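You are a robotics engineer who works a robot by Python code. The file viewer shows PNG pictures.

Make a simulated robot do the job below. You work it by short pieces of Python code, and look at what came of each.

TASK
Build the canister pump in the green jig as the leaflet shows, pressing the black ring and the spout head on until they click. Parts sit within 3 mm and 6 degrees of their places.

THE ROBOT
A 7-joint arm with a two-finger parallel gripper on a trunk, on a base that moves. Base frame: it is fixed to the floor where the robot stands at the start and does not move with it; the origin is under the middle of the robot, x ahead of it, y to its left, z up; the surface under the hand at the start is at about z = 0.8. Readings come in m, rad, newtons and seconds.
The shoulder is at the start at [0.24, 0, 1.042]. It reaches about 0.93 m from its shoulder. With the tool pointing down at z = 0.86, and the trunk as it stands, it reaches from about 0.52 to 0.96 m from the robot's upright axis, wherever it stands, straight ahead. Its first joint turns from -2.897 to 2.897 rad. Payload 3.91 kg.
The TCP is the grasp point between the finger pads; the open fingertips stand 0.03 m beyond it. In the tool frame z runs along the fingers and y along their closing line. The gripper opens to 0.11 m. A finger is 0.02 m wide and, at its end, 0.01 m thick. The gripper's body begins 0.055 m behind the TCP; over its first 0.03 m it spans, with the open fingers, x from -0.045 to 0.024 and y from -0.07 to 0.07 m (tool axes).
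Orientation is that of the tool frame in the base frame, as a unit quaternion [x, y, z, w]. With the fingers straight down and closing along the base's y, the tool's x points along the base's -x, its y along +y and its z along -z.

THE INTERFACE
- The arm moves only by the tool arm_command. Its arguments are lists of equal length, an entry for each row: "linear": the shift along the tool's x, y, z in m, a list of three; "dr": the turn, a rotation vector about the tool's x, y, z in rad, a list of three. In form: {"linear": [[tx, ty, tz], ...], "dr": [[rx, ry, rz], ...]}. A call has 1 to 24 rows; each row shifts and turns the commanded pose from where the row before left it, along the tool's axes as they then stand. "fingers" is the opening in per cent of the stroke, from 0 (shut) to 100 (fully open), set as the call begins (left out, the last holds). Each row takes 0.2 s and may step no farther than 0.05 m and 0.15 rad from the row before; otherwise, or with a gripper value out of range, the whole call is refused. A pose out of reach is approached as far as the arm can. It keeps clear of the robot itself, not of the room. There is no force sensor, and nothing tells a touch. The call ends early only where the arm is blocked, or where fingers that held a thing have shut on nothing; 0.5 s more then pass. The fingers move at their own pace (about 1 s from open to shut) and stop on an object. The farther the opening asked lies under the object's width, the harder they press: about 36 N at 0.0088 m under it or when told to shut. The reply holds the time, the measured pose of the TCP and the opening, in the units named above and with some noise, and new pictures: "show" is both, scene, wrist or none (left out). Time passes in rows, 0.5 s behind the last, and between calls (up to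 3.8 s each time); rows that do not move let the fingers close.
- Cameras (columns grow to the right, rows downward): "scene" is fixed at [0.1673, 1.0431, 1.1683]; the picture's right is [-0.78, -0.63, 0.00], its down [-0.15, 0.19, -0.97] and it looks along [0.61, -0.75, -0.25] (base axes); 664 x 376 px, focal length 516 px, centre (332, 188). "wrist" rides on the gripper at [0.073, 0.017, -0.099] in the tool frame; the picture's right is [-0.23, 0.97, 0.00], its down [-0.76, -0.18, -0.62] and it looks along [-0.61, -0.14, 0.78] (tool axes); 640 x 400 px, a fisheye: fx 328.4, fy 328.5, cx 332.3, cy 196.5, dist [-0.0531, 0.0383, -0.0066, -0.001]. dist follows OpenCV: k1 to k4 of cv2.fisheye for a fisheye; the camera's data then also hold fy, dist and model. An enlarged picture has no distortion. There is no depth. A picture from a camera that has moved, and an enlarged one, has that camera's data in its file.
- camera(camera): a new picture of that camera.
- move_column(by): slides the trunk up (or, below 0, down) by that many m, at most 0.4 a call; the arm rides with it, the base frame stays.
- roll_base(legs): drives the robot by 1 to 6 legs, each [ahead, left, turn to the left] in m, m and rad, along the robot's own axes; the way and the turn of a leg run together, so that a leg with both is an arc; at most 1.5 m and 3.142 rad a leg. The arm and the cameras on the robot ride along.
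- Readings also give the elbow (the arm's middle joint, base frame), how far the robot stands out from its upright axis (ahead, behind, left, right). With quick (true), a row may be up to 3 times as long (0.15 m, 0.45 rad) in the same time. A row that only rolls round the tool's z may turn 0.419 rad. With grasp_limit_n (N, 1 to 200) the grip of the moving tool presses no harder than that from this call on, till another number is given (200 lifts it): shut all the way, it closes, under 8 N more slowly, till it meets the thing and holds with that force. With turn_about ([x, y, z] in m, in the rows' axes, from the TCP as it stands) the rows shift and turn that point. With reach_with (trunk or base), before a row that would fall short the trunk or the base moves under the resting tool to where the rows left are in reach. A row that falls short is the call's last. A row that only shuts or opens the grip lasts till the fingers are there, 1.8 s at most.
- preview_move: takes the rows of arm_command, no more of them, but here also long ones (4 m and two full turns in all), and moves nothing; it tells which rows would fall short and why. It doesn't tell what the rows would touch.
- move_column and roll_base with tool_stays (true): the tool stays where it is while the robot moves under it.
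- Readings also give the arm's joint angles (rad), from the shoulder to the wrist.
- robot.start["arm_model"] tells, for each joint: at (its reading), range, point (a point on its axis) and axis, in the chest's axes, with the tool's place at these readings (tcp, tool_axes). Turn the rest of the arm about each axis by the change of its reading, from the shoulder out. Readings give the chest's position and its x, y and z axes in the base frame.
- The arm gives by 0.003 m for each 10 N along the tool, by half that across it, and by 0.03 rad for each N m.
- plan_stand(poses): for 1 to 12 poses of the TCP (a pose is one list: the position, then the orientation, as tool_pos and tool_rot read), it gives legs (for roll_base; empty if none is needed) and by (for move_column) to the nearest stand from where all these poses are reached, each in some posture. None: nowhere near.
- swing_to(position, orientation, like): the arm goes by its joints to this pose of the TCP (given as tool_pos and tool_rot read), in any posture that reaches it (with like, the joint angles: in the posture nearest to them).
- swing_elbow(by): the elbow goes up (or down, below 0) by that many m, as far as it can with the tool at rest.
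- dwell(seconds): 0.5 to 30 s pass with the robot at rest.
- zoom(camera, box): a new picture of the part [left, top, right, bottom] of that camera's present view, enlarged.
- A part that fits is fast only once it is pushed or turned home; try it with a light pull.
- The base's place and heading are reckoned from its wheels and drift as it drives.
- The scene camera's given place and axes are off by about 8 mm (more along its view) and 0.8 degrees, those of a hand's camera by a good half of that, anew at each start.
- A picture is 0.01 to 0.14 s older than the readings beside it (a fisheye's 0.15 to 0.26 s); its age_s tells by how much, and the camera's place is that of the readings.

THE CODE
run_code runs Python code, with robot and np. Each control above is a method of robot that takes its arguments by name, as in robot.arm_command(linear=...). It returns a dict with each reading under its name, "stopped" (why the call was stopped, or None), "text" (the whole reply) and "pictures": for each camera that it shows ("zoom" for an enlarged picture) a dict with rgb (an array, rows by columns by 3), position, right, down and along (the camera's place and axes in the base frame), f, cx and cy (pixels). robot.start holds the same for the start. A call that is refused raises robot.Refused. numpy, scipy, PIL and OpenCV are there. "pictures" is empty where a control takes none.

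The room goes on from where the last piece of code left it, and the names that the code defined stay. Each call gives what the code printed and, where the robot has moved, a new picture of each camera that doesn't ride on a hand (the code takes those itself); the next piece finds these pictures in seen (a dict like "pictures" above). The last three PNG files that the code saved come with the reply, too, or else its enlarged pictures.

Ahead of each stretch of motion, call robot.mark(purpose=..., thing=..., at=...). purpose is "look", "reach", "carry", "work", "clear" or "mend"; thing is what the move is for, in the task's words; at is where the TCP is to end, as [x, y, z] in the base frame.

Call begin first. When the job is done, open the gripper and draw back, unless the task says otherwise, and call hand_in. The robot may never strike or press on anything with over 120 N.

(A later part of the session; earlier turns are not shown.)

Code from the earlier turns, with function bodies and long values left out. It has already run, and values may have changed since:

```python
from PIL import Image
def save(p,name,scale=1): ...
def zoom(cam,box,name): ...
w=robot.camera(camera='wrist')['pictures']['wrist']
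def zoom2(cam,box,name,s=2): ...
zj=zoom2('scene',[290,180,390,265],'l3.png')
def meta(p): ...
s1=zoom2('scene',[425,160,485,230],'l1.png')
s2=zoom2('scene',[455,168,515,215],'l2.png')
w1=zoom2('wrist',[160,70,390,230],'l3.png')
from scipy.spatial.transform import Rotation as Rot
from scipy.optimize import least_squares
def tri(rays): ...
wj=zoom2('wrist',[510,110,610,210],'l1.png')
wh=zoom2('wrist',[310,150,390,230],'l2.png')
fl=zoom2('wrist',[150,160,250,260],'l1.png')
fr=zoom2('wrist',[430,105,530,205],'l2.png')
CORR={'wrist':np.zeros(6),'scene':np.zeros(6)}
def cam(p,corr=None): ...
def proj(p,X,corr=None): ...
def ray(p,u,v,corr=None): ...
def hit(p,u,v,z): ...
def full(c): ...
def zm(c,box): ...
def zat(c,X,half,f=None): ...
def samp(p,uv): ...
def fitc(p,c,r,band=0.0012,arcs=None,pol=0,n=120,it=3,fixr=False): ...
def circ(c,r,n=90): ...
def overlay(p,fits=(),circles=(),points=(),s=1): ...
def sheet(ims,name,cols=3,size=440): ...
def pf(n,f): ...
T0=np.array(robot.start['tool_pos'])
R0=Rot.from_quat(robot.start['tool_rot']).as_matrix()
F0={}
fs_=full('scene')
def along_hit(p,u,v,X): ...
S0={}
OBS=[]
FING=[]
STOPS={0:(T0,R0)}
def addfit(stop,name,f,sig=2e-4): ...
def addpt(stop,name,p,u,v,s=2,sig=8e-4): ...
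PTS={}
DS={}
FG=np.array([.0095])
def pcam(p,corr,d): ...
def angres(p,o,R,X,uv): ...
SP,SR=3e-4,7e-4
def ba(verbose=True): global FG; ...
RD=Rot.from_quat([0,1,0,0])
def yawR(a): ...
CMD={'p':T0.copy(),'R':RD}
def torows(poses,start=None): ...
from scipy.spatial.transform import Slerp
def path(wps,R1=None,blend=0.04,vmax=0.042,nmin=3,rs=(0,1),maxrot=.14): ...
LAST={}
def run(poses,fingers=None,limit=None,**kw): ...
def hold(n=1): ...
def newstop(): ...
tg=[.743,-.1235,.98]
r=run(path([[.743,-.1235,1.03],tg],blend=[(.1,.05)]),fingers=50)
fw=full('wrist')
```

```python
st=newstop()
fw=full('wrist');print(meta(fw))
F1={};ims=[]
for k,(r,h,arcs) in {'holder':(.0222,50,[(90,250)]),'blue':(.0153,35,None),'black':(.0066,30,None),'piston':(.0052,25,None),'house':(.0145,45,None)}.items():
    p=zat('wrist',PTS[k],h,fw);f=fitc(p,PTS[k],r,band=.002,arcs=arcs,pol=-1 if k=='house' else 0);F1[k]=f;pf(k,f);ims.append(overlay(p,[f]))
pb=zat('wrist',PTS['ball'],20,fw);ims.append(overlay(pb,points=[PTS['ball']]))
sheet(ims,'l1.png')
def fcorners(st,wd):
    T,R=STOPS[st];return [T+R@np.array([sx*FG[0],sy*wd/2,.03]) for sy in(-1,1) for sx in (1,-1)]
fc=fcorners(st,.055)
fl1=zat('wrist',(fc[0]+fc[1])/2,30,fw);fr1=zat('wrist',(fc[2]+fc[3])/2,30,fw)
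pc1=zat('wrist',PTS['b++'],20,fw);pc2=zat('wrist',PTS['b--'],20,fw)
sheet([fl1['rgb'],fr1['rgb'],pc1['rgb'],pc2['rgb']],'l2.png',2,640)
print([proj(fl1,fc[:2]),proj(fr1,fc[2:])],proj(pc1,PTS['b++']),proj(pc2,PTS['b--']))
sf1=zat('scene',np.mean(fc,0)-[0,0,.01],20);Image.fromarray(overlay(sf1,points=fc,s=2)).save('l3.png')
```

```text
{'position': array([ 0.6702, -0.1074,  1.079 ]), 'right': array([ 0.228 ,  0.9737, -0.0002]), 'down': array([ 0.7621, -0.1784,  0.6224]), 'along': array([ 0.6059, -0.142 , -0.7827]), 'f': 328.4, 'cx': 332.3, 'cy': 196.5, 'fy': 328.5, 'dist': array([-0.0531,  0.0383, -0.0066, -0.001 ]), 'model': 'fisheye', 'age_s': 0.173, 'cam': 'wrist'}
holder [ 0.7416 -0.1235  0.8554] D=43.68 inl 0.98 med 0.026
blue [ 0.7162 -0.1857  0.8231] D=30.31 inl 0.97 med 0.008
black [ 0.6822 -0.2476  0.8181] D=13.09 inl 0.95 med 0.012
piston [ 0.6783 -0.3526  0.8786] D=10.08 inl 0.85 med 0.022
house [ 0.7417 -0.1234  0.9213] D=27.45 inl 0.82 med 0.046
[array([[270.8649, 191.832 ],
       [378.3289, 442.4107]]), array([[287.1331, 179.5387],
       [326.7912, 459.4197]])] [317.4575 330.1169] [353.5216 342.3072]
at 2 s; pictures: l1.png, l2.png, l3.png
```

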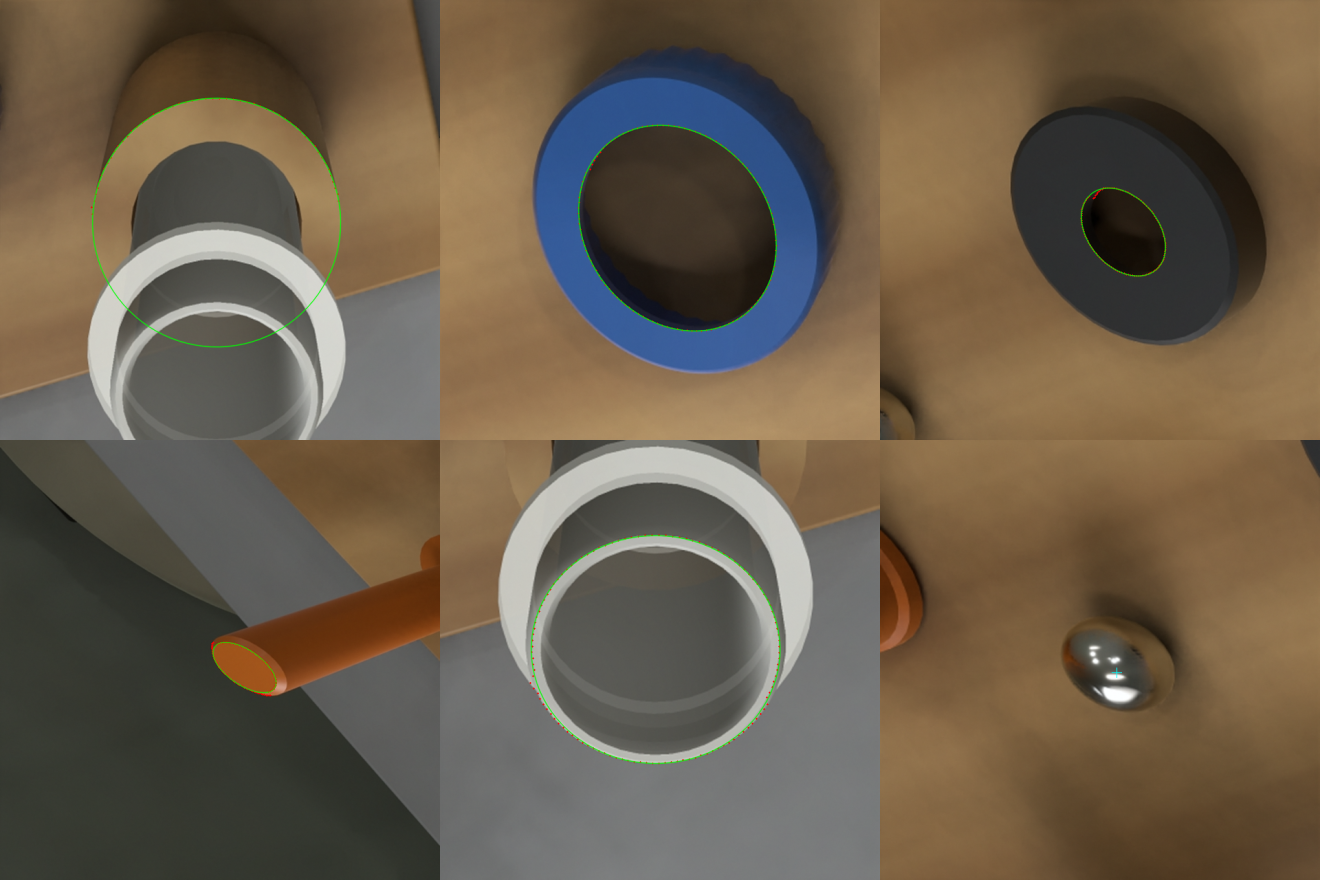

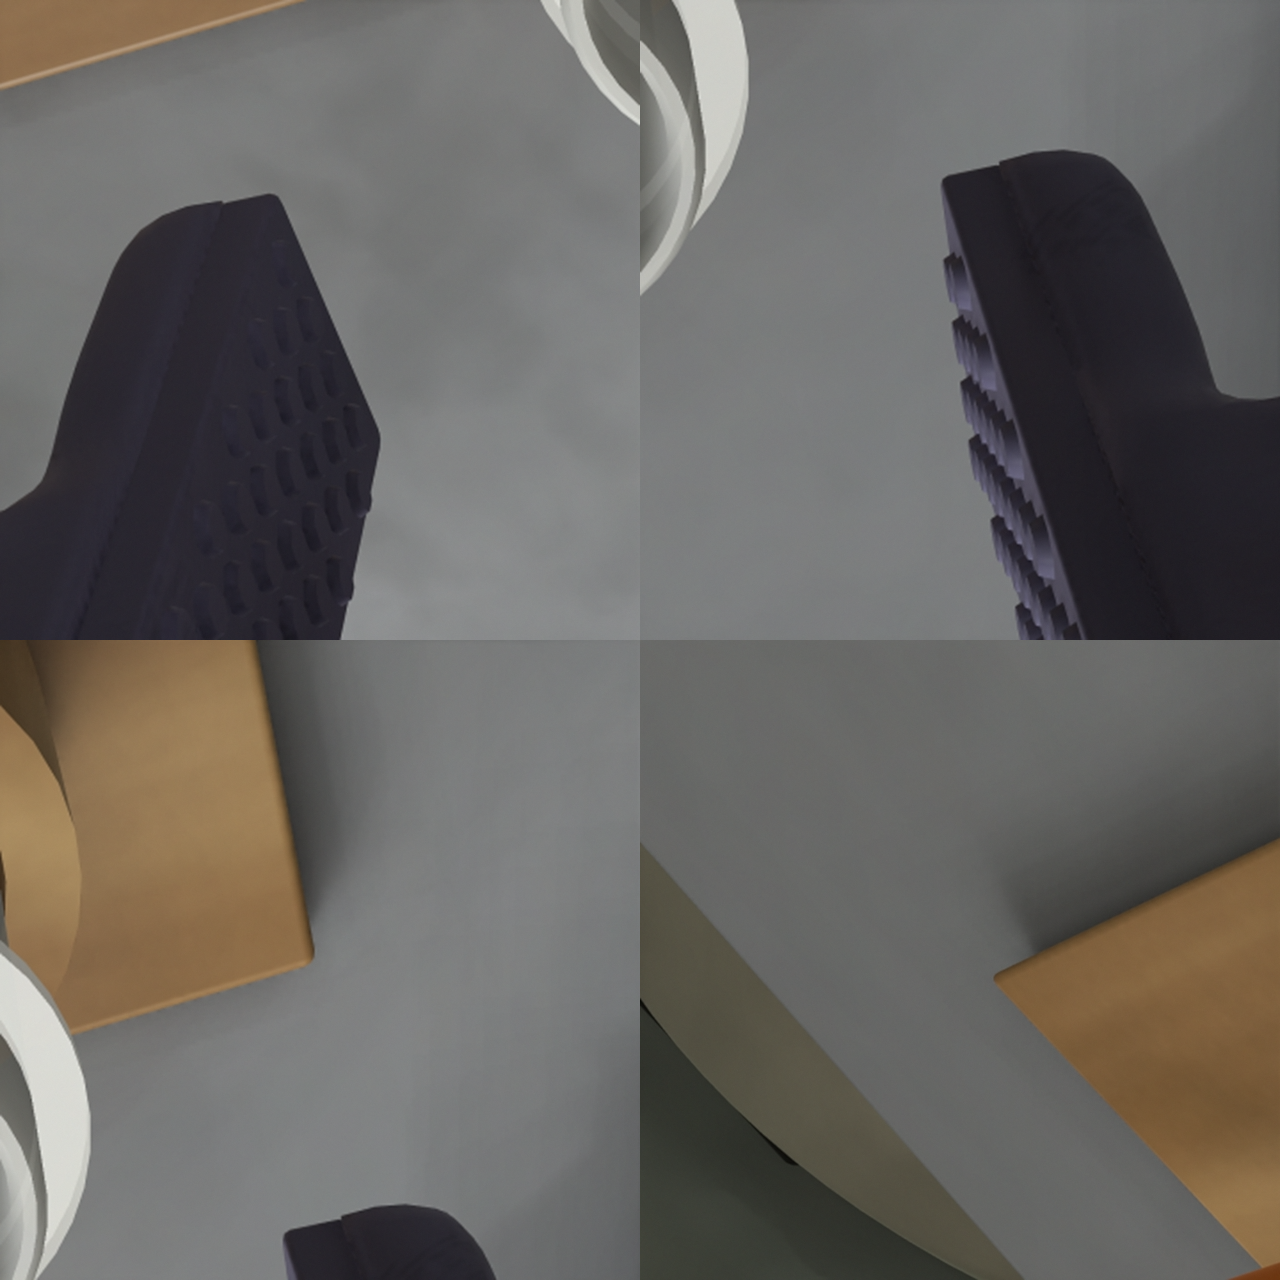

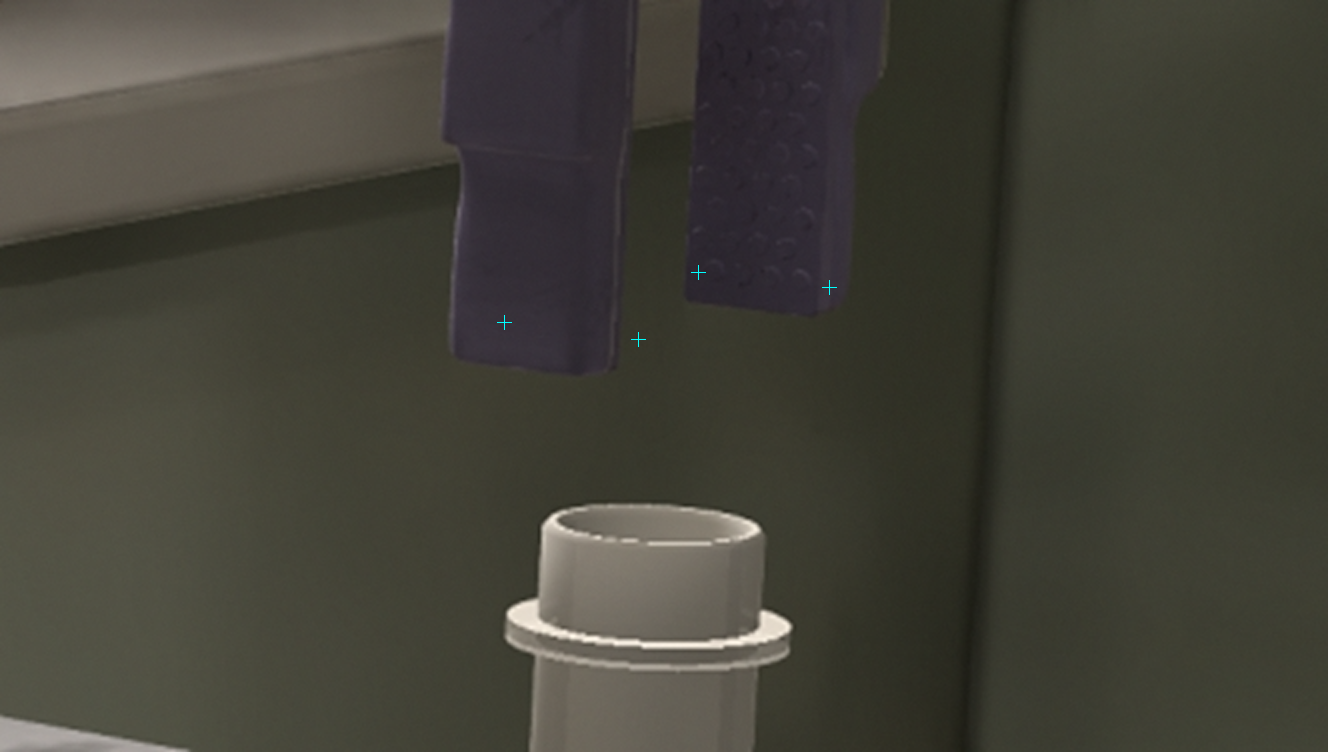

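```python
def givenR(p):
    R=np.array([p['right'],p['down'],p['along']],float).T;U,_,Vt=np.linalg.svd(R);return U@Vt
XR=R0.T@givenR(w);XP=np.array([.073,.0171,-.099])
def toolfromcam(p):
    R=givenR(p)@XR.T;return np.array(p['position'])-R@XP,R
t,R=toolfromcam(w);STOPS[0]=((t+T0+np.array([.5464,-.1006,1.1281]))/3,R)
t,R=toolfromcam(fw);STOPS[1]=((t+np.array(LAST['tool_pos'])+CMD['p'])/3,R)
CUR=[1]
for p in [w,w1,wj,wh,fl,fr]+[f['p'] for fs in F0.values() for f in fs]: p['stop']=0
for p in [fw,pb,fl1,fr1,pc1,pc2]+[f['p'] for f in F1.values()]: p['stop']=1
uv1={k:proj(f['p'],f['c']) for k,f in F1.items()}   # with the old model
def tool(s=None,ds=None):
    s=CUR[0] if s is None else s
    T,R=STOPS[s];d=(DS if ds is None else ds).get(s,np.zeros(6));return T+d[:3],Rot.from_rotvec(d[3:]).as_matrix()@R
def cam(p,corr=None,ds=None):
    c=(corr or CORR)[p['cam']]
    if p['cam']=='wrist':
        T,Rt=tool(p['stop'],ds);o=T+Rt@XP;R=Rt@XR
    else: o=np.array(p['position'],float);R=SCR
    return o+R@c[:3], R@Rot.from_rotvec(c[3:]).as_matrix()
SCR=givenR(s1)
def full(c):
    p=robot.camera(camera=c)['pictures'][c];p['cam']=c;p['stop']=CUR[0];return p
def zm(c,box):
    p=robot.zoom(camera=c,box=[int(round(b)) for b in box])['pictures']['zoom'];p['cam']=c;p['stop']=CUR[0];return p
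def newstop(usecmd=True):
    global fw
    k=max(STOPS)+1;CUR[0]=k;fw=full('wrist');t,R=toolfromcam(fw)
    STOPS[k]=((t+np.array(LAST['tool_pos'])+CMD['p'])/3 if usecmd else (t+np.array(LAST['tool_pos']))/2,R);CMDS[k]=(CMD['p'].copy(),CMD['R'])
    print('stop',k,'cam-derived err',np.round((t-CMD['p'])*1e3,2),'rot',np.round((Rot.from_matrix(R)*CMD['R'].inv()).as_rotvec()*1e3,2));return k
CMDS={0:(T0,RD),1:(CMD['p'].copy(),RD)}
for k,f in F1.items(): OBS.append((1,f['p'],k,uv1[k],4e-4 if k in('house','piston') else 2e-4))
addpt(1,'ball',pb,(1118-880)*640/440,(664-440)*640/440,s=1,sig=8e-4)
addpt(1,'b++',pc1,315,963-640,s=1,sig=1.5e-3);addpt(1,'b--',pc2,992-640,978-640,s=1,sig=1.5e-3)
FING[:]=FING[:4]+[(1,fl1,np.array([276,193]),1,-1,.055),(1,fl1,np.array([382,438]),-1,-1,.055),(1,fr1,np.array([301,177]),1,1,.055),
 (1,sf1,np.array([686,301])/2,-1,-1,.055),(1,sf1,np.array([819,317])/2,1,-1,.055),(1,sf1,np.array([618,369])/2,1,1,.055)]
FG=np.array([.0096,.0006])
EXTRA=[]
def ba(verbose=True,show=None):
    global FG
    names=sorted({o[2] for o in OBS});stops=sorted({o[0] for o in OBS if o[0] is not None}|{f[0] for f in FING})
    for n in names:
        if n not in PTS: PTS[n]=tri([ray(o[1],*o[3]) for o in OBS if o[2]==n])[0]
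    x0=np.concatenate([CORR['wrist'],CORR['scene'],FG]+[DS.get(s,np.zeros(6)) for s in stops]+[PTS[n] for n in names])
    def un(x):
        k=14+6*len(stops)
        return {'wrist':x[:6],'scene':x[6:12]},x[12:14],{s:x[14+6*i:20+6*i] for i,s in enumerate(stops)},{n:x[k+3*i:k+3+3*i] for i,n in enumerate(names)}
    def res(x,rep=False):
        c,fg,ds,P=un(x);r=[];cache={}
        def C(p):
            k=(p['cam'],p.get('stop') if p['cam']=='wrist' else None)
            if k not in cache: cache[k]=cam(p,c,ds)
            return cache[k]
        for s,p,n,uv,sig in OBS:
            o,R=C(p);e=angres(p,o,R,P[n],uv);r.append(e/sig)
            if rep and np.linalg.norm(e)>2.5*sig: print(' big',s,n,'%.2f mm'%(np.linalg.norm(e)*np.linalg.norm(P[n]-o)*1e3))
        for s,p,uv,sx,sy,wd in FING:
            o,R=C(p);T,Rt=tool(s,ds);X=T+Rt@np.array([sx*fg[0],sy*(wd/2+fg[1]),.03]);e=angres(p,o,R,X,uv)*np.linalg.norm(X-o);r.append(e/2.5e-4)
            if rep and np.linalg.norm(e)>3e-4: print(' fing',s,p['cam'],sx,sy,np.round(e*1e3,2))
        r+=[c['wrist'][:3]/.005,c['wrist'][3:]/.008,c['scene'][:3]/np.array([.008,.008,.016]),c['scene'][3:]/.014,(fg-[.0098,.0006])/.0005]
        for s in stops: r+=[ds[s][:3]/4e-4,ds[s][3:]/7e-4]
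        r.append(np.array([P['j--'][2]-P['j-+'][2],P['b--'][2]-P['b-+'][2],P['b++'][2]-P['b-+'][2]])/5e-4)
        for e in EXTRA: r.append(np.atleast_1d(e(P)))
        return np.concatenate(r)
    s=least_squares(res,x0,x_scale=1e-3,loss='soft_l1',f_scale=2,max_nfev=15)
    c,FG,ds,P=un(s.x);CORR.update(c);DS.update(ds);PTS.update(P)
    sd=np.sqrt(np.diag(np.linalg.pinv(s.jac.T@s.jac)));sc,_,_,sP=un(sd)
    if verbose:
        res(s.x,True);print('cost',s.cost,FG)
        for k in c: print(k,c[k]*1e3,'+-',np.round(sc[k]*1e3,2))
        for k in ds: print('stop',k,np.round(ds[k]*1e3,2),'tool-cmd',np.round((tool(k)[0]-CMDS[k][0])*1e3,2))
        for n in (show or names): print(n,P[n],np.round(sP[n]*1e3,2))
def fcorners(wd,s=None):
    T,R=tool(s);return [T+R@np.array([sx*FG[0],sy*(wd/2+FG[1]),.03]) for sy in(-1,1) for sx in (1,-1)]
ba()
H=PTS['house']
sh=zat('scene',H-[0,0,.06],30)
Image.fromarray(overlay(sf1,circles=[(H,.0137),(H-[0,0,.0145],.0188),(H-[0,0,.0175],.0188)],points=fcorners(.055),s=2)).save('l1.png')
```

```text
fing 1 scene -1 -1 [-0.07 -2.35 -0.13]
 fing 1 scene 1 -1 [-0.51 -2.42 -0.03]
 fing 1 scene 1 1 [ 0.26 -2.15 -0.17]
cost 71.26988134694969 [0.0096 0.0005]
wrist [ 0.6903 -5.149   1.0069  1.2296 -1.7256  4.1152] +- [0.35 0.49 0.75 3.26 2.05 1.88]
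scene [ 4.2442  5.4763 -0.9693 20.547   4.2544 -7.7416] +- [3.01 3.46 5.27 2.89 2.37 2.99]
stop 0 [ 0.19  0.18 -0.7   0.58  0.01 -0.27] tool-cmd [ 0.12 -0.25 -0.5 ]
stop 1 [ 1.73  0.03 -0.89 -0.58 -0.03  0.27] tool-cmd [ 1.7  -0.49 -0.67]
b++ [ 0.7794 -0.0766  0.8042] [1.6  0.67 1.38]
b-+ [ 0.6101 -0.0876  0.8043] [1.16 0.82 1.42]
b-- [ 0.6303 -0.397   0.8043] [1.38 1.64 1.48]
ball [ 0.7004 -0.3165  0.812 ] [1.41 1.09 1.44]
black [ 0.6831 -0.2483  0.8182] [1.29 0.78 1.35]
blue [ 0.7171 -0.1861  0.8234] [1.33 0.61 1.32]
holder [ 0.7426 -0.1237  0.8557] [1.3  0.48 1.16]
house [ 0.7428 -0.1237  0.9214] [1.18 0.41 1.03]
j-+ [0.7315 0.3013 0.8097] [1.54 1.88 1.5 ]
j-- [0.7208 0.1833 0.8094] [1.43 1.41 1.46]
jig [0.785  0.2373 0.9168] [1.38 1.5  1.18]
piston [ 0.6793 -0.354   0.8788] [1.24 1.16 1.25]
spring [ 0.6698 -0.1103  0.8541] [1.4  0.98 1.62]
stand [ 0.6522 -0.1245  0.8173] [1.16 0.52 1.34]
at 2 s; pictures: l1.png
```

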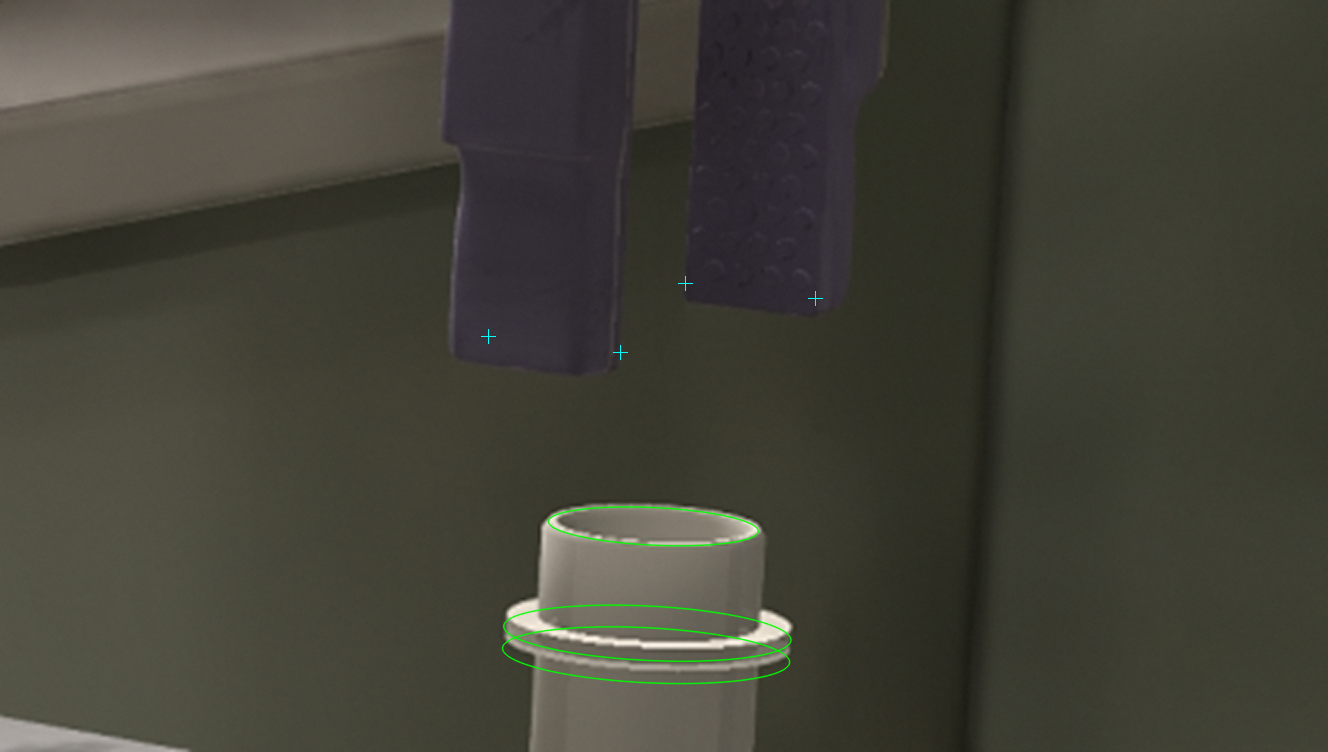

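```python
def dwell(s=.5):
    r=robot.dwell(seconds=s);LAST.clear();LAST.update(r);print('t',r['time'],'err mm',np.round((np.array(r['tool_pos'])-CMD['p'])*1e3,2),'w',r['gripper_width']);return r
old=fw
dwell();st=newstop()
F2={}
for k,(r,h,arcs) in {'holder':(.0222,50,[(90,250)]),'blue':(.0153,35,None),'black':(.0066,30,None),'piston':(.0052,25,None),'house':(.0138,45,None)}.items():
    p=zat('wrist',PTS[k],h,fw);f=fitc(p,PTS[k],r,band=.002,arcs=arcs,pol=-1 if k=='house' else 0);F2[k]=f;pf(k,f)
    a=proj(p,f['c']);q=F1[k]['p'];print('   shift in norm. coords',(a-[p['cx'],p['cy']])/p['f']-(uv1[k]-[q['cx'],q['cy']])/q['f'])
sf2=zat('scene',np.mean(fc,0)-[0,0,.01],20);print(meta(sf1),meta(sf2));Image.fromarray(overlay(sf2,points=fcorners(.055),s=2)).save('l1.png')
```

```text
t 2.9 err mm [-0.1 -0.6  0.8] w 0.0552
stop 2 cam-derived err [ 0.06 -0.91 -0.2 ] rot [ 0.06  1.38 -0.19]
holder [ 0.7421 -0.1241  0.8557] D=44.36 inl 0.96 med 0.026
   shift in norm. coords [0.     0.0045]
blue [ 0.7162 -0.187   0.8234] D=30.75 inl 0.97 med 0.009
   shift in norm. coords [-0.0014  0.0034]
black [ 0.6818 -0.2498  0.8182] D=13.30 inl 0.95 med 0.010
   shift in norm. coords [-0.0032  0.0029]
piston [ 0.6778 -0.3559  0.8788] D=12.28 inl 0.83 med 0.029
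   shift in norm. coords [-0.0032  0.0029]
house [ 0.7429 -0.1241  0.9214] D=28.11 inl 0.84 med 0.047
   shift in norm. coords [0.0002 0.0076]
{'position': array([0.1673, 1.0431, 1.1683]), 'right': array([-0.7777, -0.6287,  0.    ]), 'down': array([-0.1549,  0.1916, -0.9692]), 'along': array([ 0.6093, -0.7537, -0.2464]), 'f': 4855.3, 'cx': -711.4, 'cy': 451.2, 'age_s': 0.037, 'cam': 'scene'} {'position': array([0.1673, 1.0431, 1.1683]), 'right': array([-0.7777, -0.6287,  0.    ]), 'down': array([-0.1549,  0.1916, -0.9692]), 'along': array([ 0.6093, -0.7537, -0.2464]), 'f': 4855.3, 'cx': -711.4, 'cy': 451.2, 'age_s': 0.08, 'cam': 'scene', 'stop': 2}
at 3 s; pictures: scene, l1.png
```

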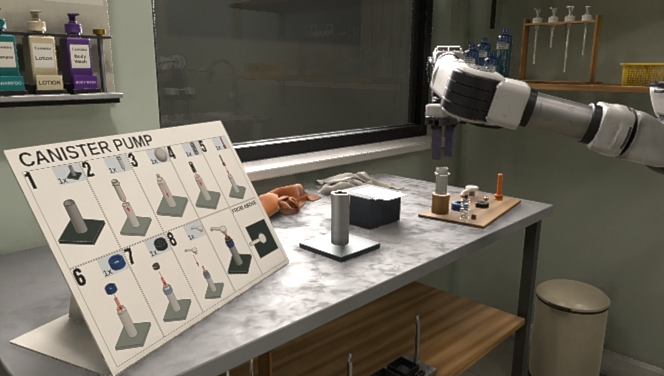

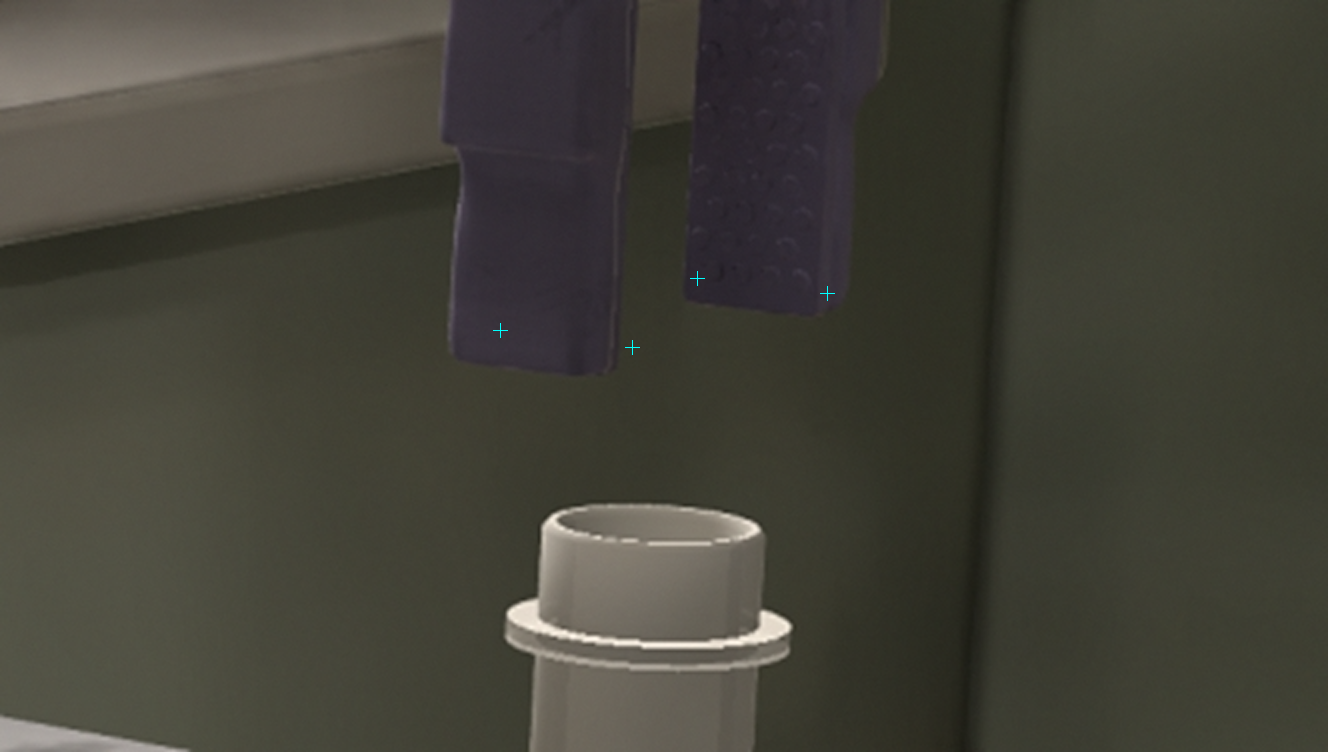

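```python
OBS[:]=[o for o in OBS if o[0]!=1]
for k,f in F2.items():
    if k!='piston': addfit(2,k,f,4e-4 if k=='house' else 2e-4)
f=fitc(F2['piston']['p'],[.6778,-.3562,.8788],.0051,band=.0007);pf('piston',f);addfit(2,'piston',f,4e-4)
FING[:]=[((2,)+t[1:]) if t[1]['cam']=='scene' else t for t in FING]
DS.clear()
pb=zat('wrist',PTS['ball'],20,fw);pc1=zat('wrist',PTS['b++'],20,fw);pc2=zat('wrist',PTS['b--'],20,fw)
psp=zm('wrist',[100,110,190,180]);pj2=zm('wrist',[585,10,640,130])
ba();ba()
sheet([overlay(pb,points=[PTS['ball']]),overlay(f['p'],[f]),overlay(pc1,points=[PTS['b++']]),overlay(pc2,points=[PTS['b--']])],'l1.png',2,640)
sheet([psp['rgb'],overlay(pj2,points=[PTS['j--']])],'l2.png',2,640)
```

```text
piston [ 0.6779 -0.3573  0.8788] D=10.26 inl 0.91 med 0.020
 fing 2 scene -1 -1 [-0.02 -0.46 -0.02]
 fing 2 scene 1 -1 [-0.42 -0.53  0.07]
 fing 2 scene 1 1 [ 0.3  -0.21 -0.07]
cost 29.232818491429274 [0.0096 0.0006]
wrist [ 0.656  -5.1615  0.7058  1.1831 -1.6103  4.1563] +- [0.35 0.6  0.66 3.84 2.06 1.88]
scene [ 4.2795  5.4074 -1.4542 20.7915  4.328  -7.622 ] +- [3.03 3.19 5.65 3.03 2.34 3.07]
stop 0 [ 0.14  0.1  -0.48  0.44  0.02 -0.34] tool-cmd [ 0.07 -0.34 -0.28]
stop 1 [ 0.  0.  0. -0. -0. -0.] tool-cmd [-0.03 -0.52  0.22]
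stop 2 [ 1.29  0.05 -2.36 -0.35 -0.13  0.33] tool-cmd [ 1.28 -0.45 -2.17]
b++ [ 0.7792 -0.0766  0.8045] [1.38 0.73 1.83]
b-+ [ 0.61   -0.0877  0.8046] [1.11 0.82 1.78]
b-- [ 0.63   -0.3971  0.8045] [1.33 1.89 1.82]
ball [ 0.7001 -0.3166  0.8125] [1.21 1.12 1.86]
black [ 0.6828 -0.2484  0.8187] [1.09 0.77 1.74]
blue [ 0.7169 -0.1862  0.8238] [1.09 0.59 1.75]
holder [ 0.7424 -0.1238  0.8561] [1.03 0.48 1.62]
house [ 0.7428 -0.1237  0.9218] [0.92 0.4  1.42]
j-+ [0.7314 0.3013 0.81  ] [1.39 1.98 1.86]
j-- [0.7206 0.1833 0.8097] [1.26 1.48 1.83]
jig [0.7848 0.2373 0.9172] [1.19 1.56 1.56]
piston [ 0.679  -0.354   0.8794] [1.02 1.16 1.62]
spring [ 0.6697 -0.1104  0.8543] [1.27 0.97 1.88]
stand [ 0.652  -0.1246  0.8176] [1.02 0.51 1.65]
 fing 2 scene 1 -1 [-0.3  -0.12  0.06]
cost 7.525725485032925 [0.0096 0.0009]
wrist [ 0.5281 -5.3679 -0.2875 -0.3554 -0.7884  4.8414] +- [0.34 0.36 0.55 2.22 1.99 1.78]
scene [ 4.4211  3.0158  2.2796 20.7266  5.9391 -9.6041] +- [2.8  3.   3.93 2.49 2.27 2.56]
stop 0 [-0.08 -0.08 -0.01 -0.09  0.16 -0.18] tool-cmd [-0.14 -0.51  0.19]
stop 1 [ 0.  0. -0. -0.  0. -0.] tool-cmd [-0.03 -0.52  0.22]
stop 2 [ 0.09  0.09  0.01  0.16 -0.16  0.09] tool-cmd [ 0.07 -0.42  0.21]
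b++ [ 0.7771 -0.0765  0.8083] [0.86 0.7  0.82]
b-+ [ 0.6087 -0.0876  0.8085] [0.74 0.81 0.83]
b-- [ 0.6282 -0.3951  0.8087] [1.01 1.57 0.91]
ball [ 0.6982 -0.3151  0.8165] [0.78 0.85 0.83]
black [ 0.6812 -0.2475  0.8225] [0.63 0.6  0.7 ]
blue [ 0.7152 -0.1856  0.8276] [0.6  0.53 0.7 ]
holder [ 0.7407 -0.1235  0.8593] [0.53 0.47 0.6 ]
house [ 0.7411 -0.1235  0.9247] [0.48 0.4  0.6 ]
j-+ [0.73   0.3001 0.8131] [1.05 1.36 1.09]
j-- [0.7192 0.1823 0.8129] [0.9  1.06 1.02]
jig [0.7834 0.2364 0.9197] [0.85 1.04 0.86]
piston [ 0.6772 -0.3522  0.8832] [0.66 0.74 0.72]
spring [ 0.6681 -0.1102  0.8581] [1.01 0.96 1.23]
stand [ 0.6507 -0.1243  0.8212] [0.58 0.5  0.72]
at 3 s; pictures: l1.png, l2.png
```

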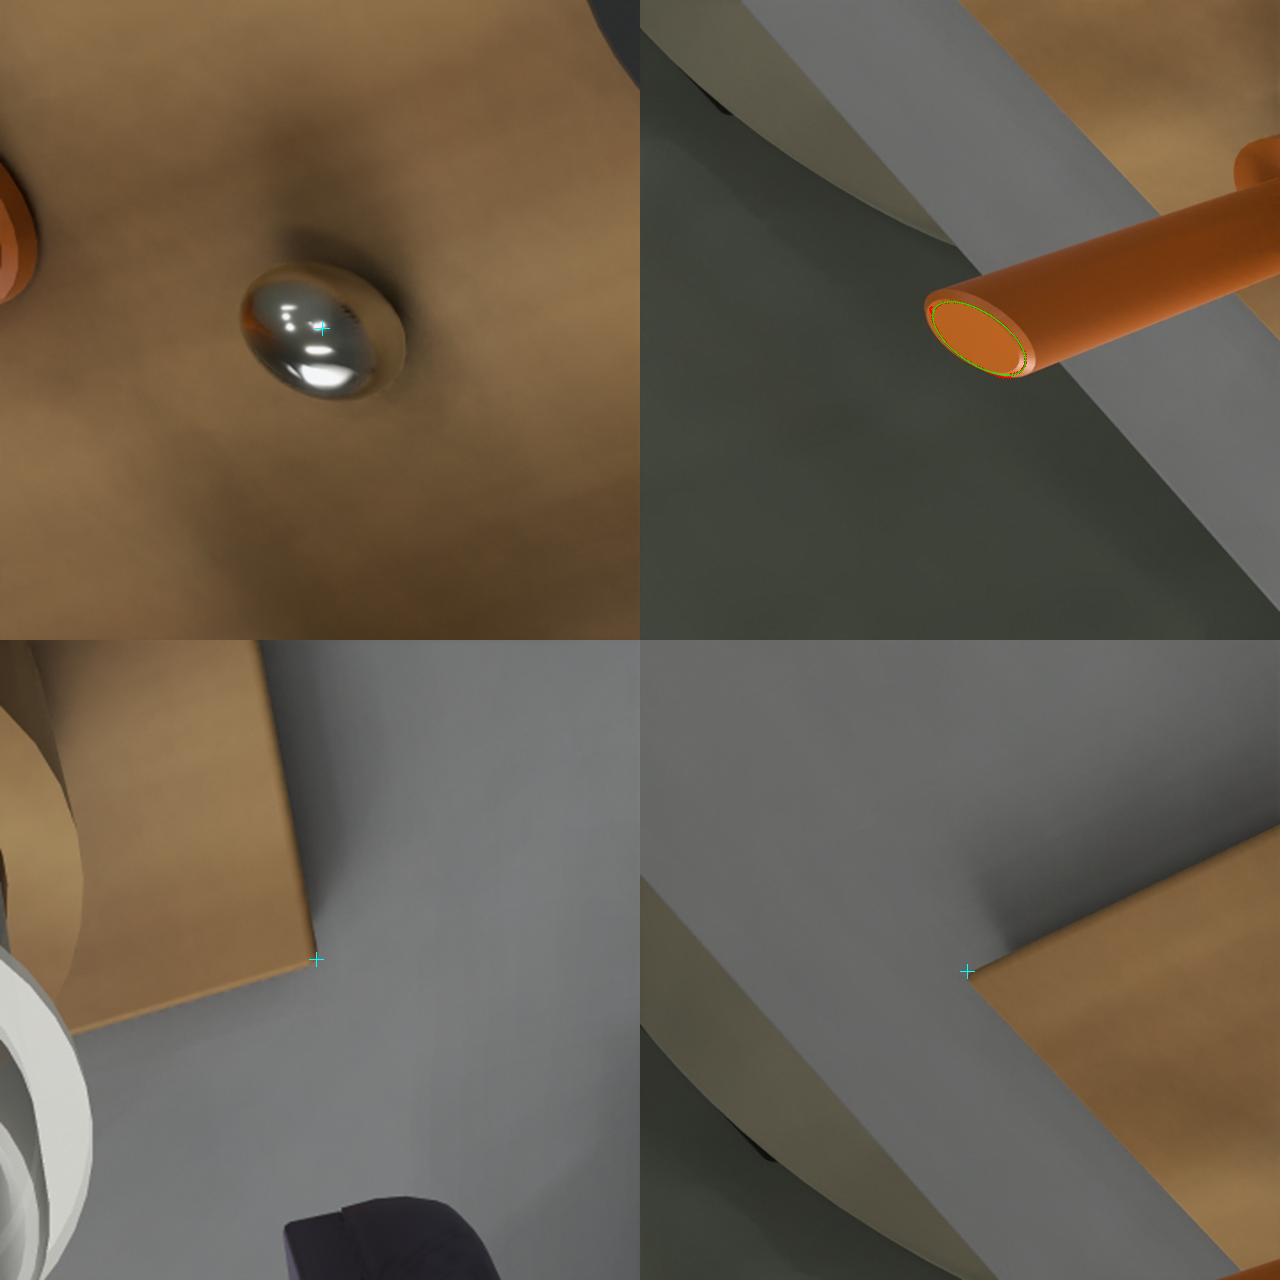

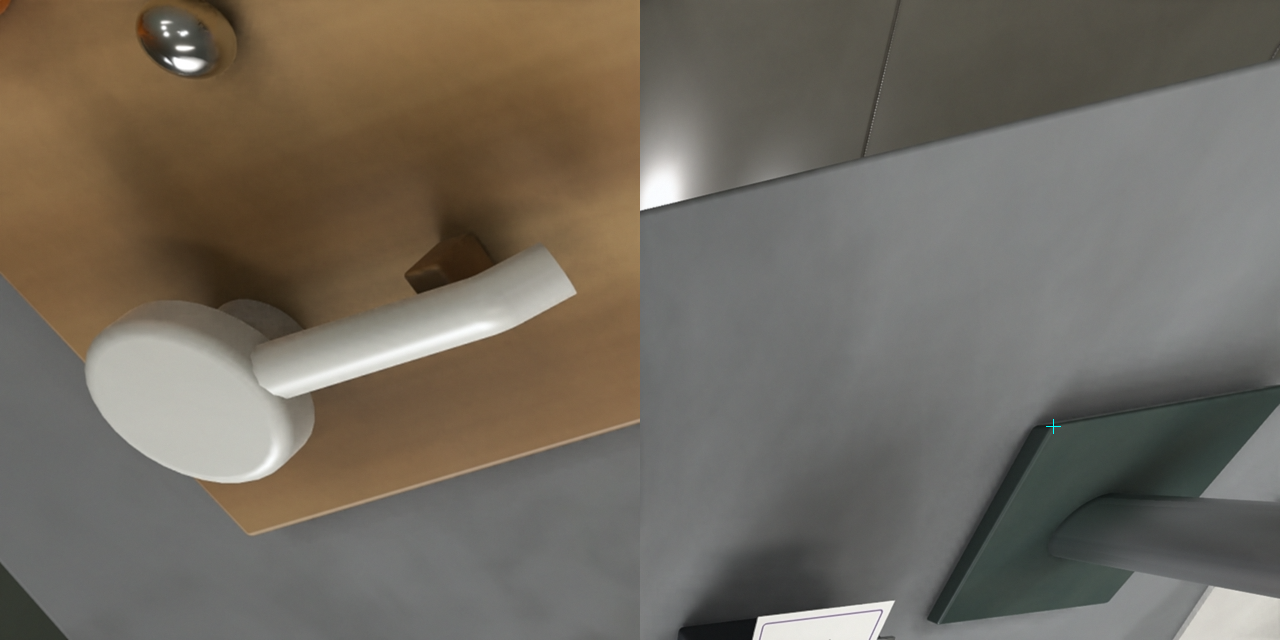

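```python
import inspect
addpt(2,'ball',pb,323,331,s=1,sig=6e-4);addpt(2,'b++',pc1,317,962-640,s=1,sig=1.5e-3);addpt(2,'b--',pc2,966-640,976-640,s=1,sig=1.5e-3)
_ls=least_squares
def least_squares(f,x0,**k):
    if k.get('max_nfev')==15: return _ls(f,x0,x_scale=1e-3,method='lm')
    return _ls(f,x0,**k)
ba(show=['house','holder','jig','ball'])
H=PTS['house'];off=tool()[0]-CMD['p']
tg=np.array([H[0],H[1],H[2]-.011+.03])-off;print(tg)
robot.mark(purpose='reach',thing='clear pump housing',at=tg.tolist())
run(path([tg],vmax=.015))
run(hold(1),fingers=0,limit=20)
st=newstop()
sheet([zat('wrist',H,70,fw)['rgb'],zat('scene',H,20)['rgb']],'l1.png',2,640)
```

```text
fing 2 scene 1 -1 [-0.29 -0.12  0.06]
cost 8.410077904016354 [0.0097 0.0009]
wrist [ 0.54   -5.3629 -0.2569 -0.2987 -0.8474  4.7593] +- [0.33 0.35 0.53 2.19 1.91 1.73]
scene [ 4.669   3.2273  2.0889 20.8847  5.7173 -9.5515] +- [2.72 2.83 3.85 2.36 2.2  2.45]
stop 0 [-0.07 -0.07  0.   -0.11  0.14 -0.16] tool-cmd [-0.14 -0.51  0.2 ]
stop 1 [ 0.  0. -0. -0. -0.  0.] tool-cmd [-0.03 -0.52  0.22]
stop 2 [ 0.08  0.08  0.    0.18 -0.13  0.07] tool-cmd [ 0.07 -0.42  0.2 ]
house [ 0.7411 -0.1235  0.9247] [0.47 0.39 0.57]
holder [ 0.7407 -0.1235  0.8593] [0.53 0.46 0.59]
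jig [0.7834 0.2364 0.9197] [0.84 1.02 0.82]
ball [ 0.6984 -0.3152  0.8164] [0.71 0.78 0.8 ]
[ 0.741  -0.1231  0.9435]
rows 4 t 4.2 pos [0.7402, -0.1243, 0.9419] err mm [-0.85 -1.2  -1.62] rot err mrad [0. 2. 0.] w 0.0552 stopped None
rows 1 t 5.8 pos [0.7414, -0.1228, 0.943] err mm [ 0.35  0.3  -0.52] rot err mrad [0. 2. 0.] w 0.0282 stopped None
stop 3 cam-derived err [-1.21 -0.4   0.28] rot [-0.02  1.36 -1.47]
at 6 s; pictures: scene, l1.png
```

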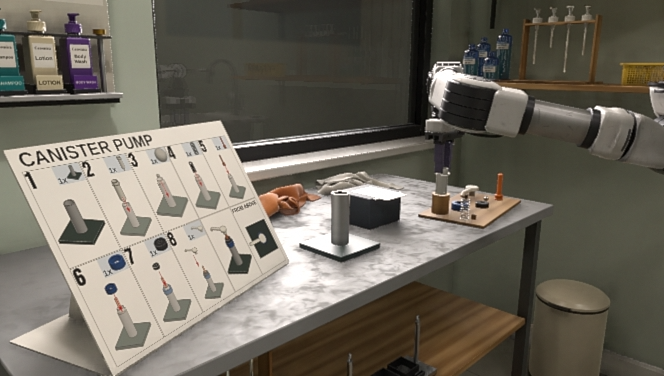

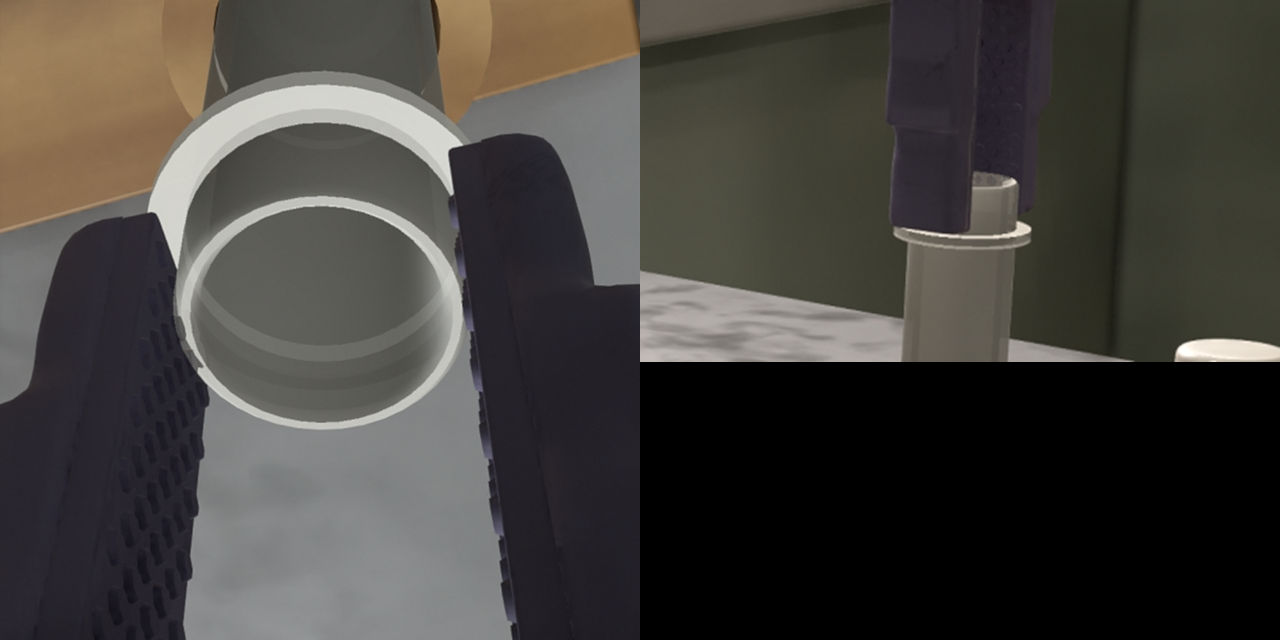

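```python
def intool(X,s=None):
    T,R=tool(s);return R.T@(np.array(X)-T)
def fromtool(x,s=None):
    T,R=tool(s);return T+R@np.array(x)
p=zat('wrist',H,60,fw);f=fitc(p,H,.0137,band=.0015,pol=-1,arcs=[(-50,50),(120,240)]);pf('rim',f);rim_t=intool(f['c']);print(rim_t)
J=PTS['jig']
tg=np.array([J[0],J[1]+.0003,1.072])
robot.mark(purpose='carry',thing='clear pump housing',at=[J[0],J[1],.954])
c=CMD['p']
ps=path([[c[0],c[1],1.078],tg],blend=[(.068,.09)],vmax=.036)
run(ps+[ps[-1]])
st=newstop()
save(fw,'l1.png',2)
sj=zat('scene',J+[0,0,.06],45);Image.fromarray(overlay(sj,circles=[(J,.015)],points=fcorners(.0282),s=2)).save('l2.png')
```

```text
rim [ 0.7404 -0.123   0.9247] D=27.40 inl 0.91 med 0.030
[0.0003 0.0001 0.0187]
rows 17 t 9.5 pos [0.7839, 0.2345, 1.0703] err mm [ 0.54 -2.15 -1.7 ] rot err mrad [ 0.  2. -2.] w 0.0281 stopped None
stop 4 cam-derived err [-0.68 -0.03 -0.69] rot [ 1.76  2.16 -0.68]
at 10 s; pictures: scene, l1.png, l2.png
```

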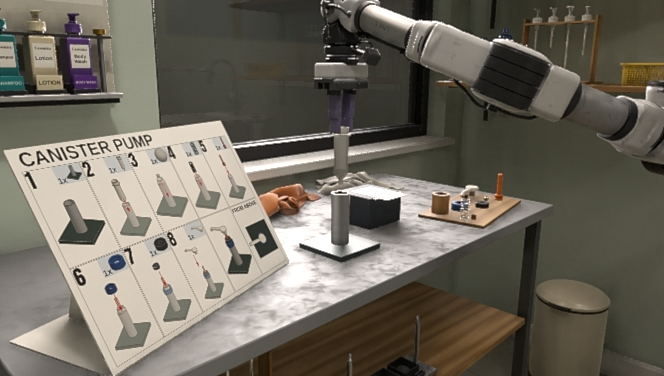

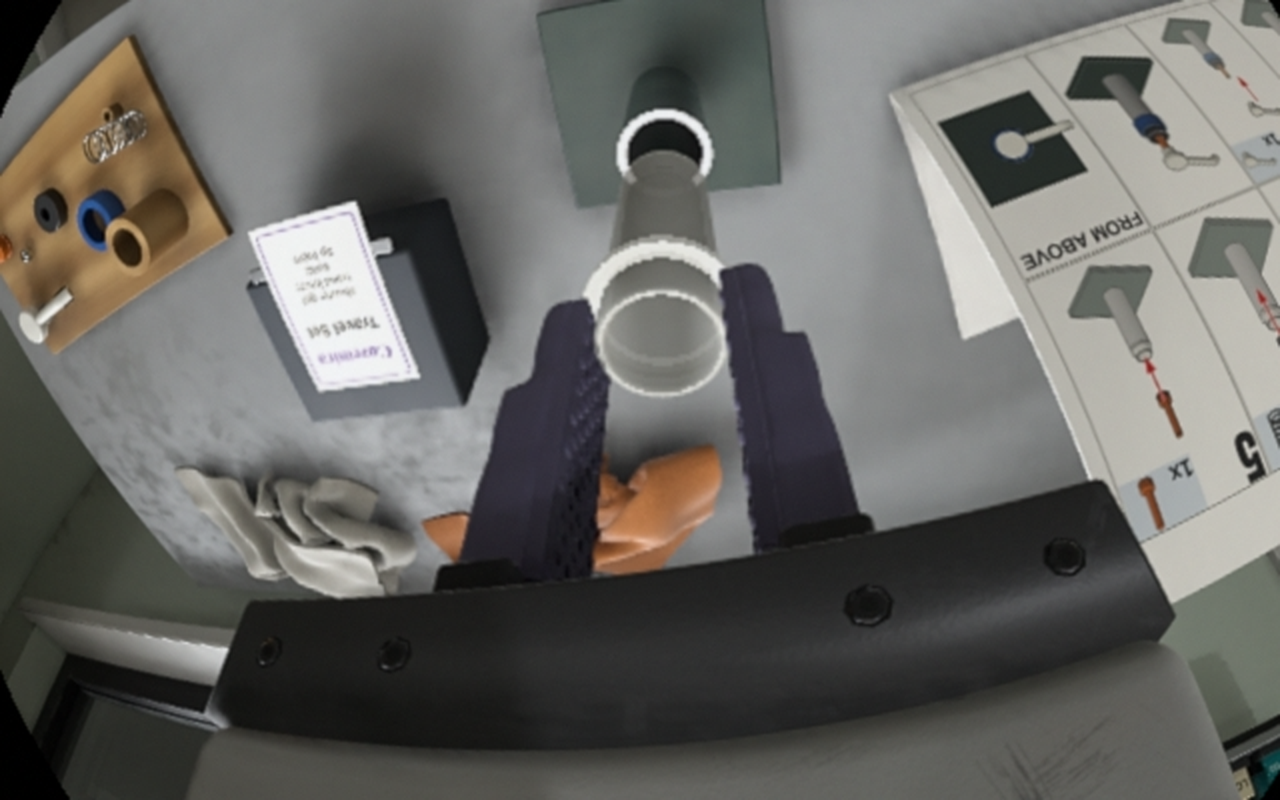

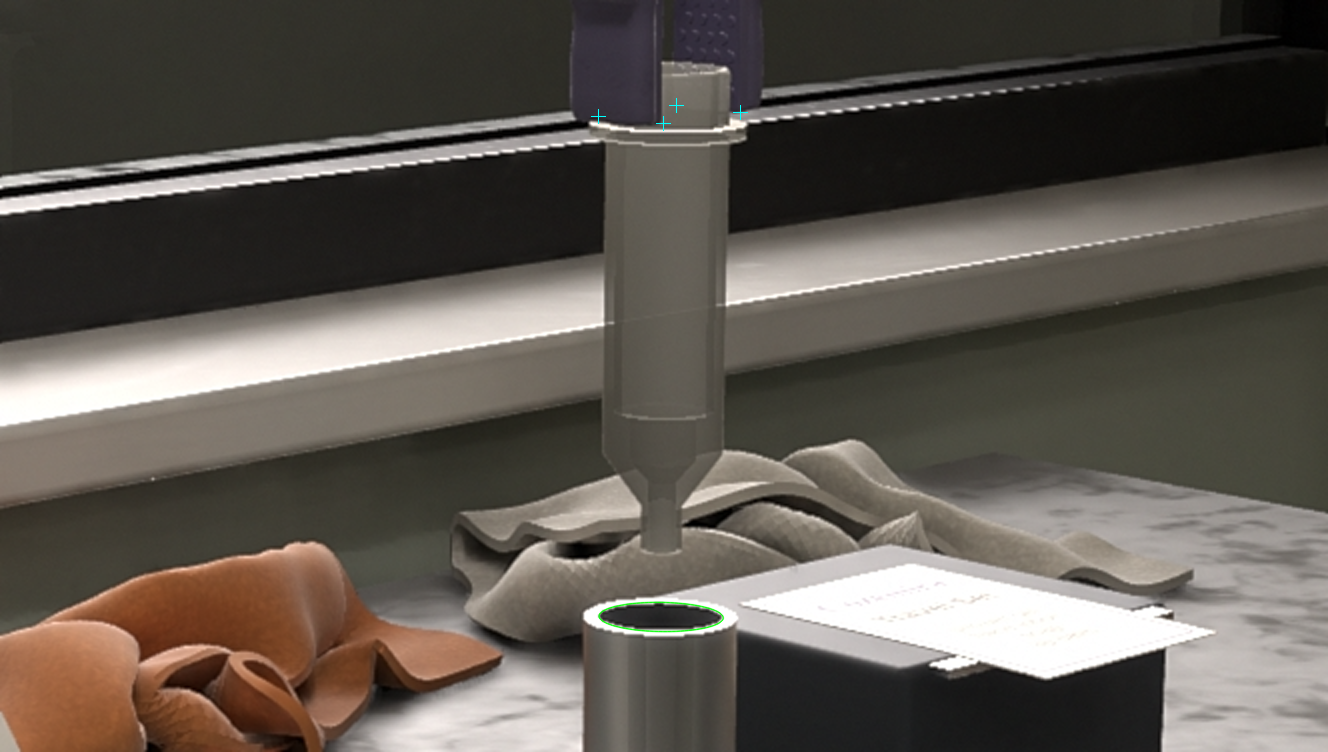

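```python
def newstop(usecmd=True):
    global fw
    k=max(STOPS)+1;CUR[0]=k;fw=full('wrist');t,R=toolfromcam(fw)
    m=.6*t+.4*np.array(LAST['tool_pos'])
    STOPS[k]=(.35*m+.65*(CMD['p']+OFF) if usecmd else m,R);CMDS[k]=(CMD['p'].copy(),CMD['R'])
    print('stop',k,'cam-derived err',np.round((t-CMD['p'])*1e3,2),'rot',np.round((Rot.from_matrix(R)*CMD['R'].inv()).as_rotvec()*1e3,2));return k
OFF=np.array([-.0001,-.0004,0])
ims=[];F4={}
for k,(r,h,arcs) in {'jig':(.015,35,[(60,275)]),'holder':(.0150,25,None),'black':(.0065,20,None)}.items():
    p=zat('wrist',PTS[k],h,fw);f=fitc(p,PTS[k],r,band=.0018,arcs=arcs);F4[k]=f;pf(k,f);ims.append(overlay(p,[f]));addfit(st,k,f)
f=fitc(F4['jig']['p'],J,.0185,band=.0015,arcs=[(60,275)]);pf('jig outer',f)
Hh=fromtool(rim_t);p=zat('wrist',Hh,60,fw);f=fitc(p,Hh,.0137,band=.0015,pol=-1,arcs=[(-50,50),(120,240)]);pf('rim',f);print(intool(f['c']));rim_t=intool(f['c'])
ba(show=['jig','holder','black'])
J=PTS['jig'];Hh=fromtool(rim_t);print('rim',Hh,'jig',J)
ph=zm('wrist',[270,40,400,200])
ims.append(overlay(ph,circles=[(Hh,.0137),(Hh-[0,0,.0123],.0187),(Hh-[0,0,.091],.0145),(Hh-[0,0,.116],.005)]))
sheet(ims,'l1.png',2,640)
sj=zat('scene',J+[0,0,.03],25);Image.fromarray(overlay(sj,circles=[(J,.015),(Hh-[0,0,.091],.0145),(Hh-[0,0,.116],.005)],s=2)).save('l2.png')
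sf4=zat('scene',Hh-[0,0,.01],17);Image.fromarray(overlay(sf4,points=fcorners(.0282),s=2)).save('l3.png')
```

```text
jig [0.7828 0.2372 0.9197] D=30.16 inl 1.00 med 0.020
holder [ 0.7405 -0.1212  0.8593] D=30.01 inl 1.00 med 0.023
black [ 0.6811 -0.2449  0.8225] D=12.91 inl 0.99 med 0.019
jig outer [0.7828 0.2372 0.9197] D=36.98 inl 1.00 med 0.021
rim [0.783  0.236  1.0525] D=27.36 inl 0.96 med 0.028
[0.0003 0.0001 0.0187]
cost 9.889203578242999 [0.0097 0.001 ]
wrist [ 0.7245 -5.2795 -0.4856  0.1302 -1.8375  3.1668] +- [0.23 0.34 0.4  2.16 1.27 1.13]
scene [  4.922    4.4925   0.8605  21.1738   5.4336 -11.4805] +- [1.96 2.64 2.65 2.31 1.83 2.07]
stop 0 [-0.16  0.06  0.02 -0.03  0.2  -0.08] tool-cmd [-0.23 -0.37  0.22]
stop 1 [ 0.  0. -0. -0.  0. -0.] tool-cmd [-0.03 -0.52  0.22]
stop 2 [ 0.11  0.1  -0.23  0.32 -0.16  0.06] tool-cmd [ 0.09 -0.4  -0.03]
stop 4 [ 0.07 -0.15  0.22 -0.33 -0.03  0.09] tool-cmd [ 0.02 -0.88 -0.58]
jig [0.7831 0.2367 0.9188] [0.48 0.4  0.61]
holder [ 0.7407 -0.1236  0.8589] [0.49 0.38 0.47]
black [ 0.6811 -0.2478  0.8224] [0.6  0.5  0.59]
rim [0.7831 0.2359 1.0527] jig [0.7831 0.2367 0.9188]
at 10 s; pictures: l1.png, l2.png, l3.png
```

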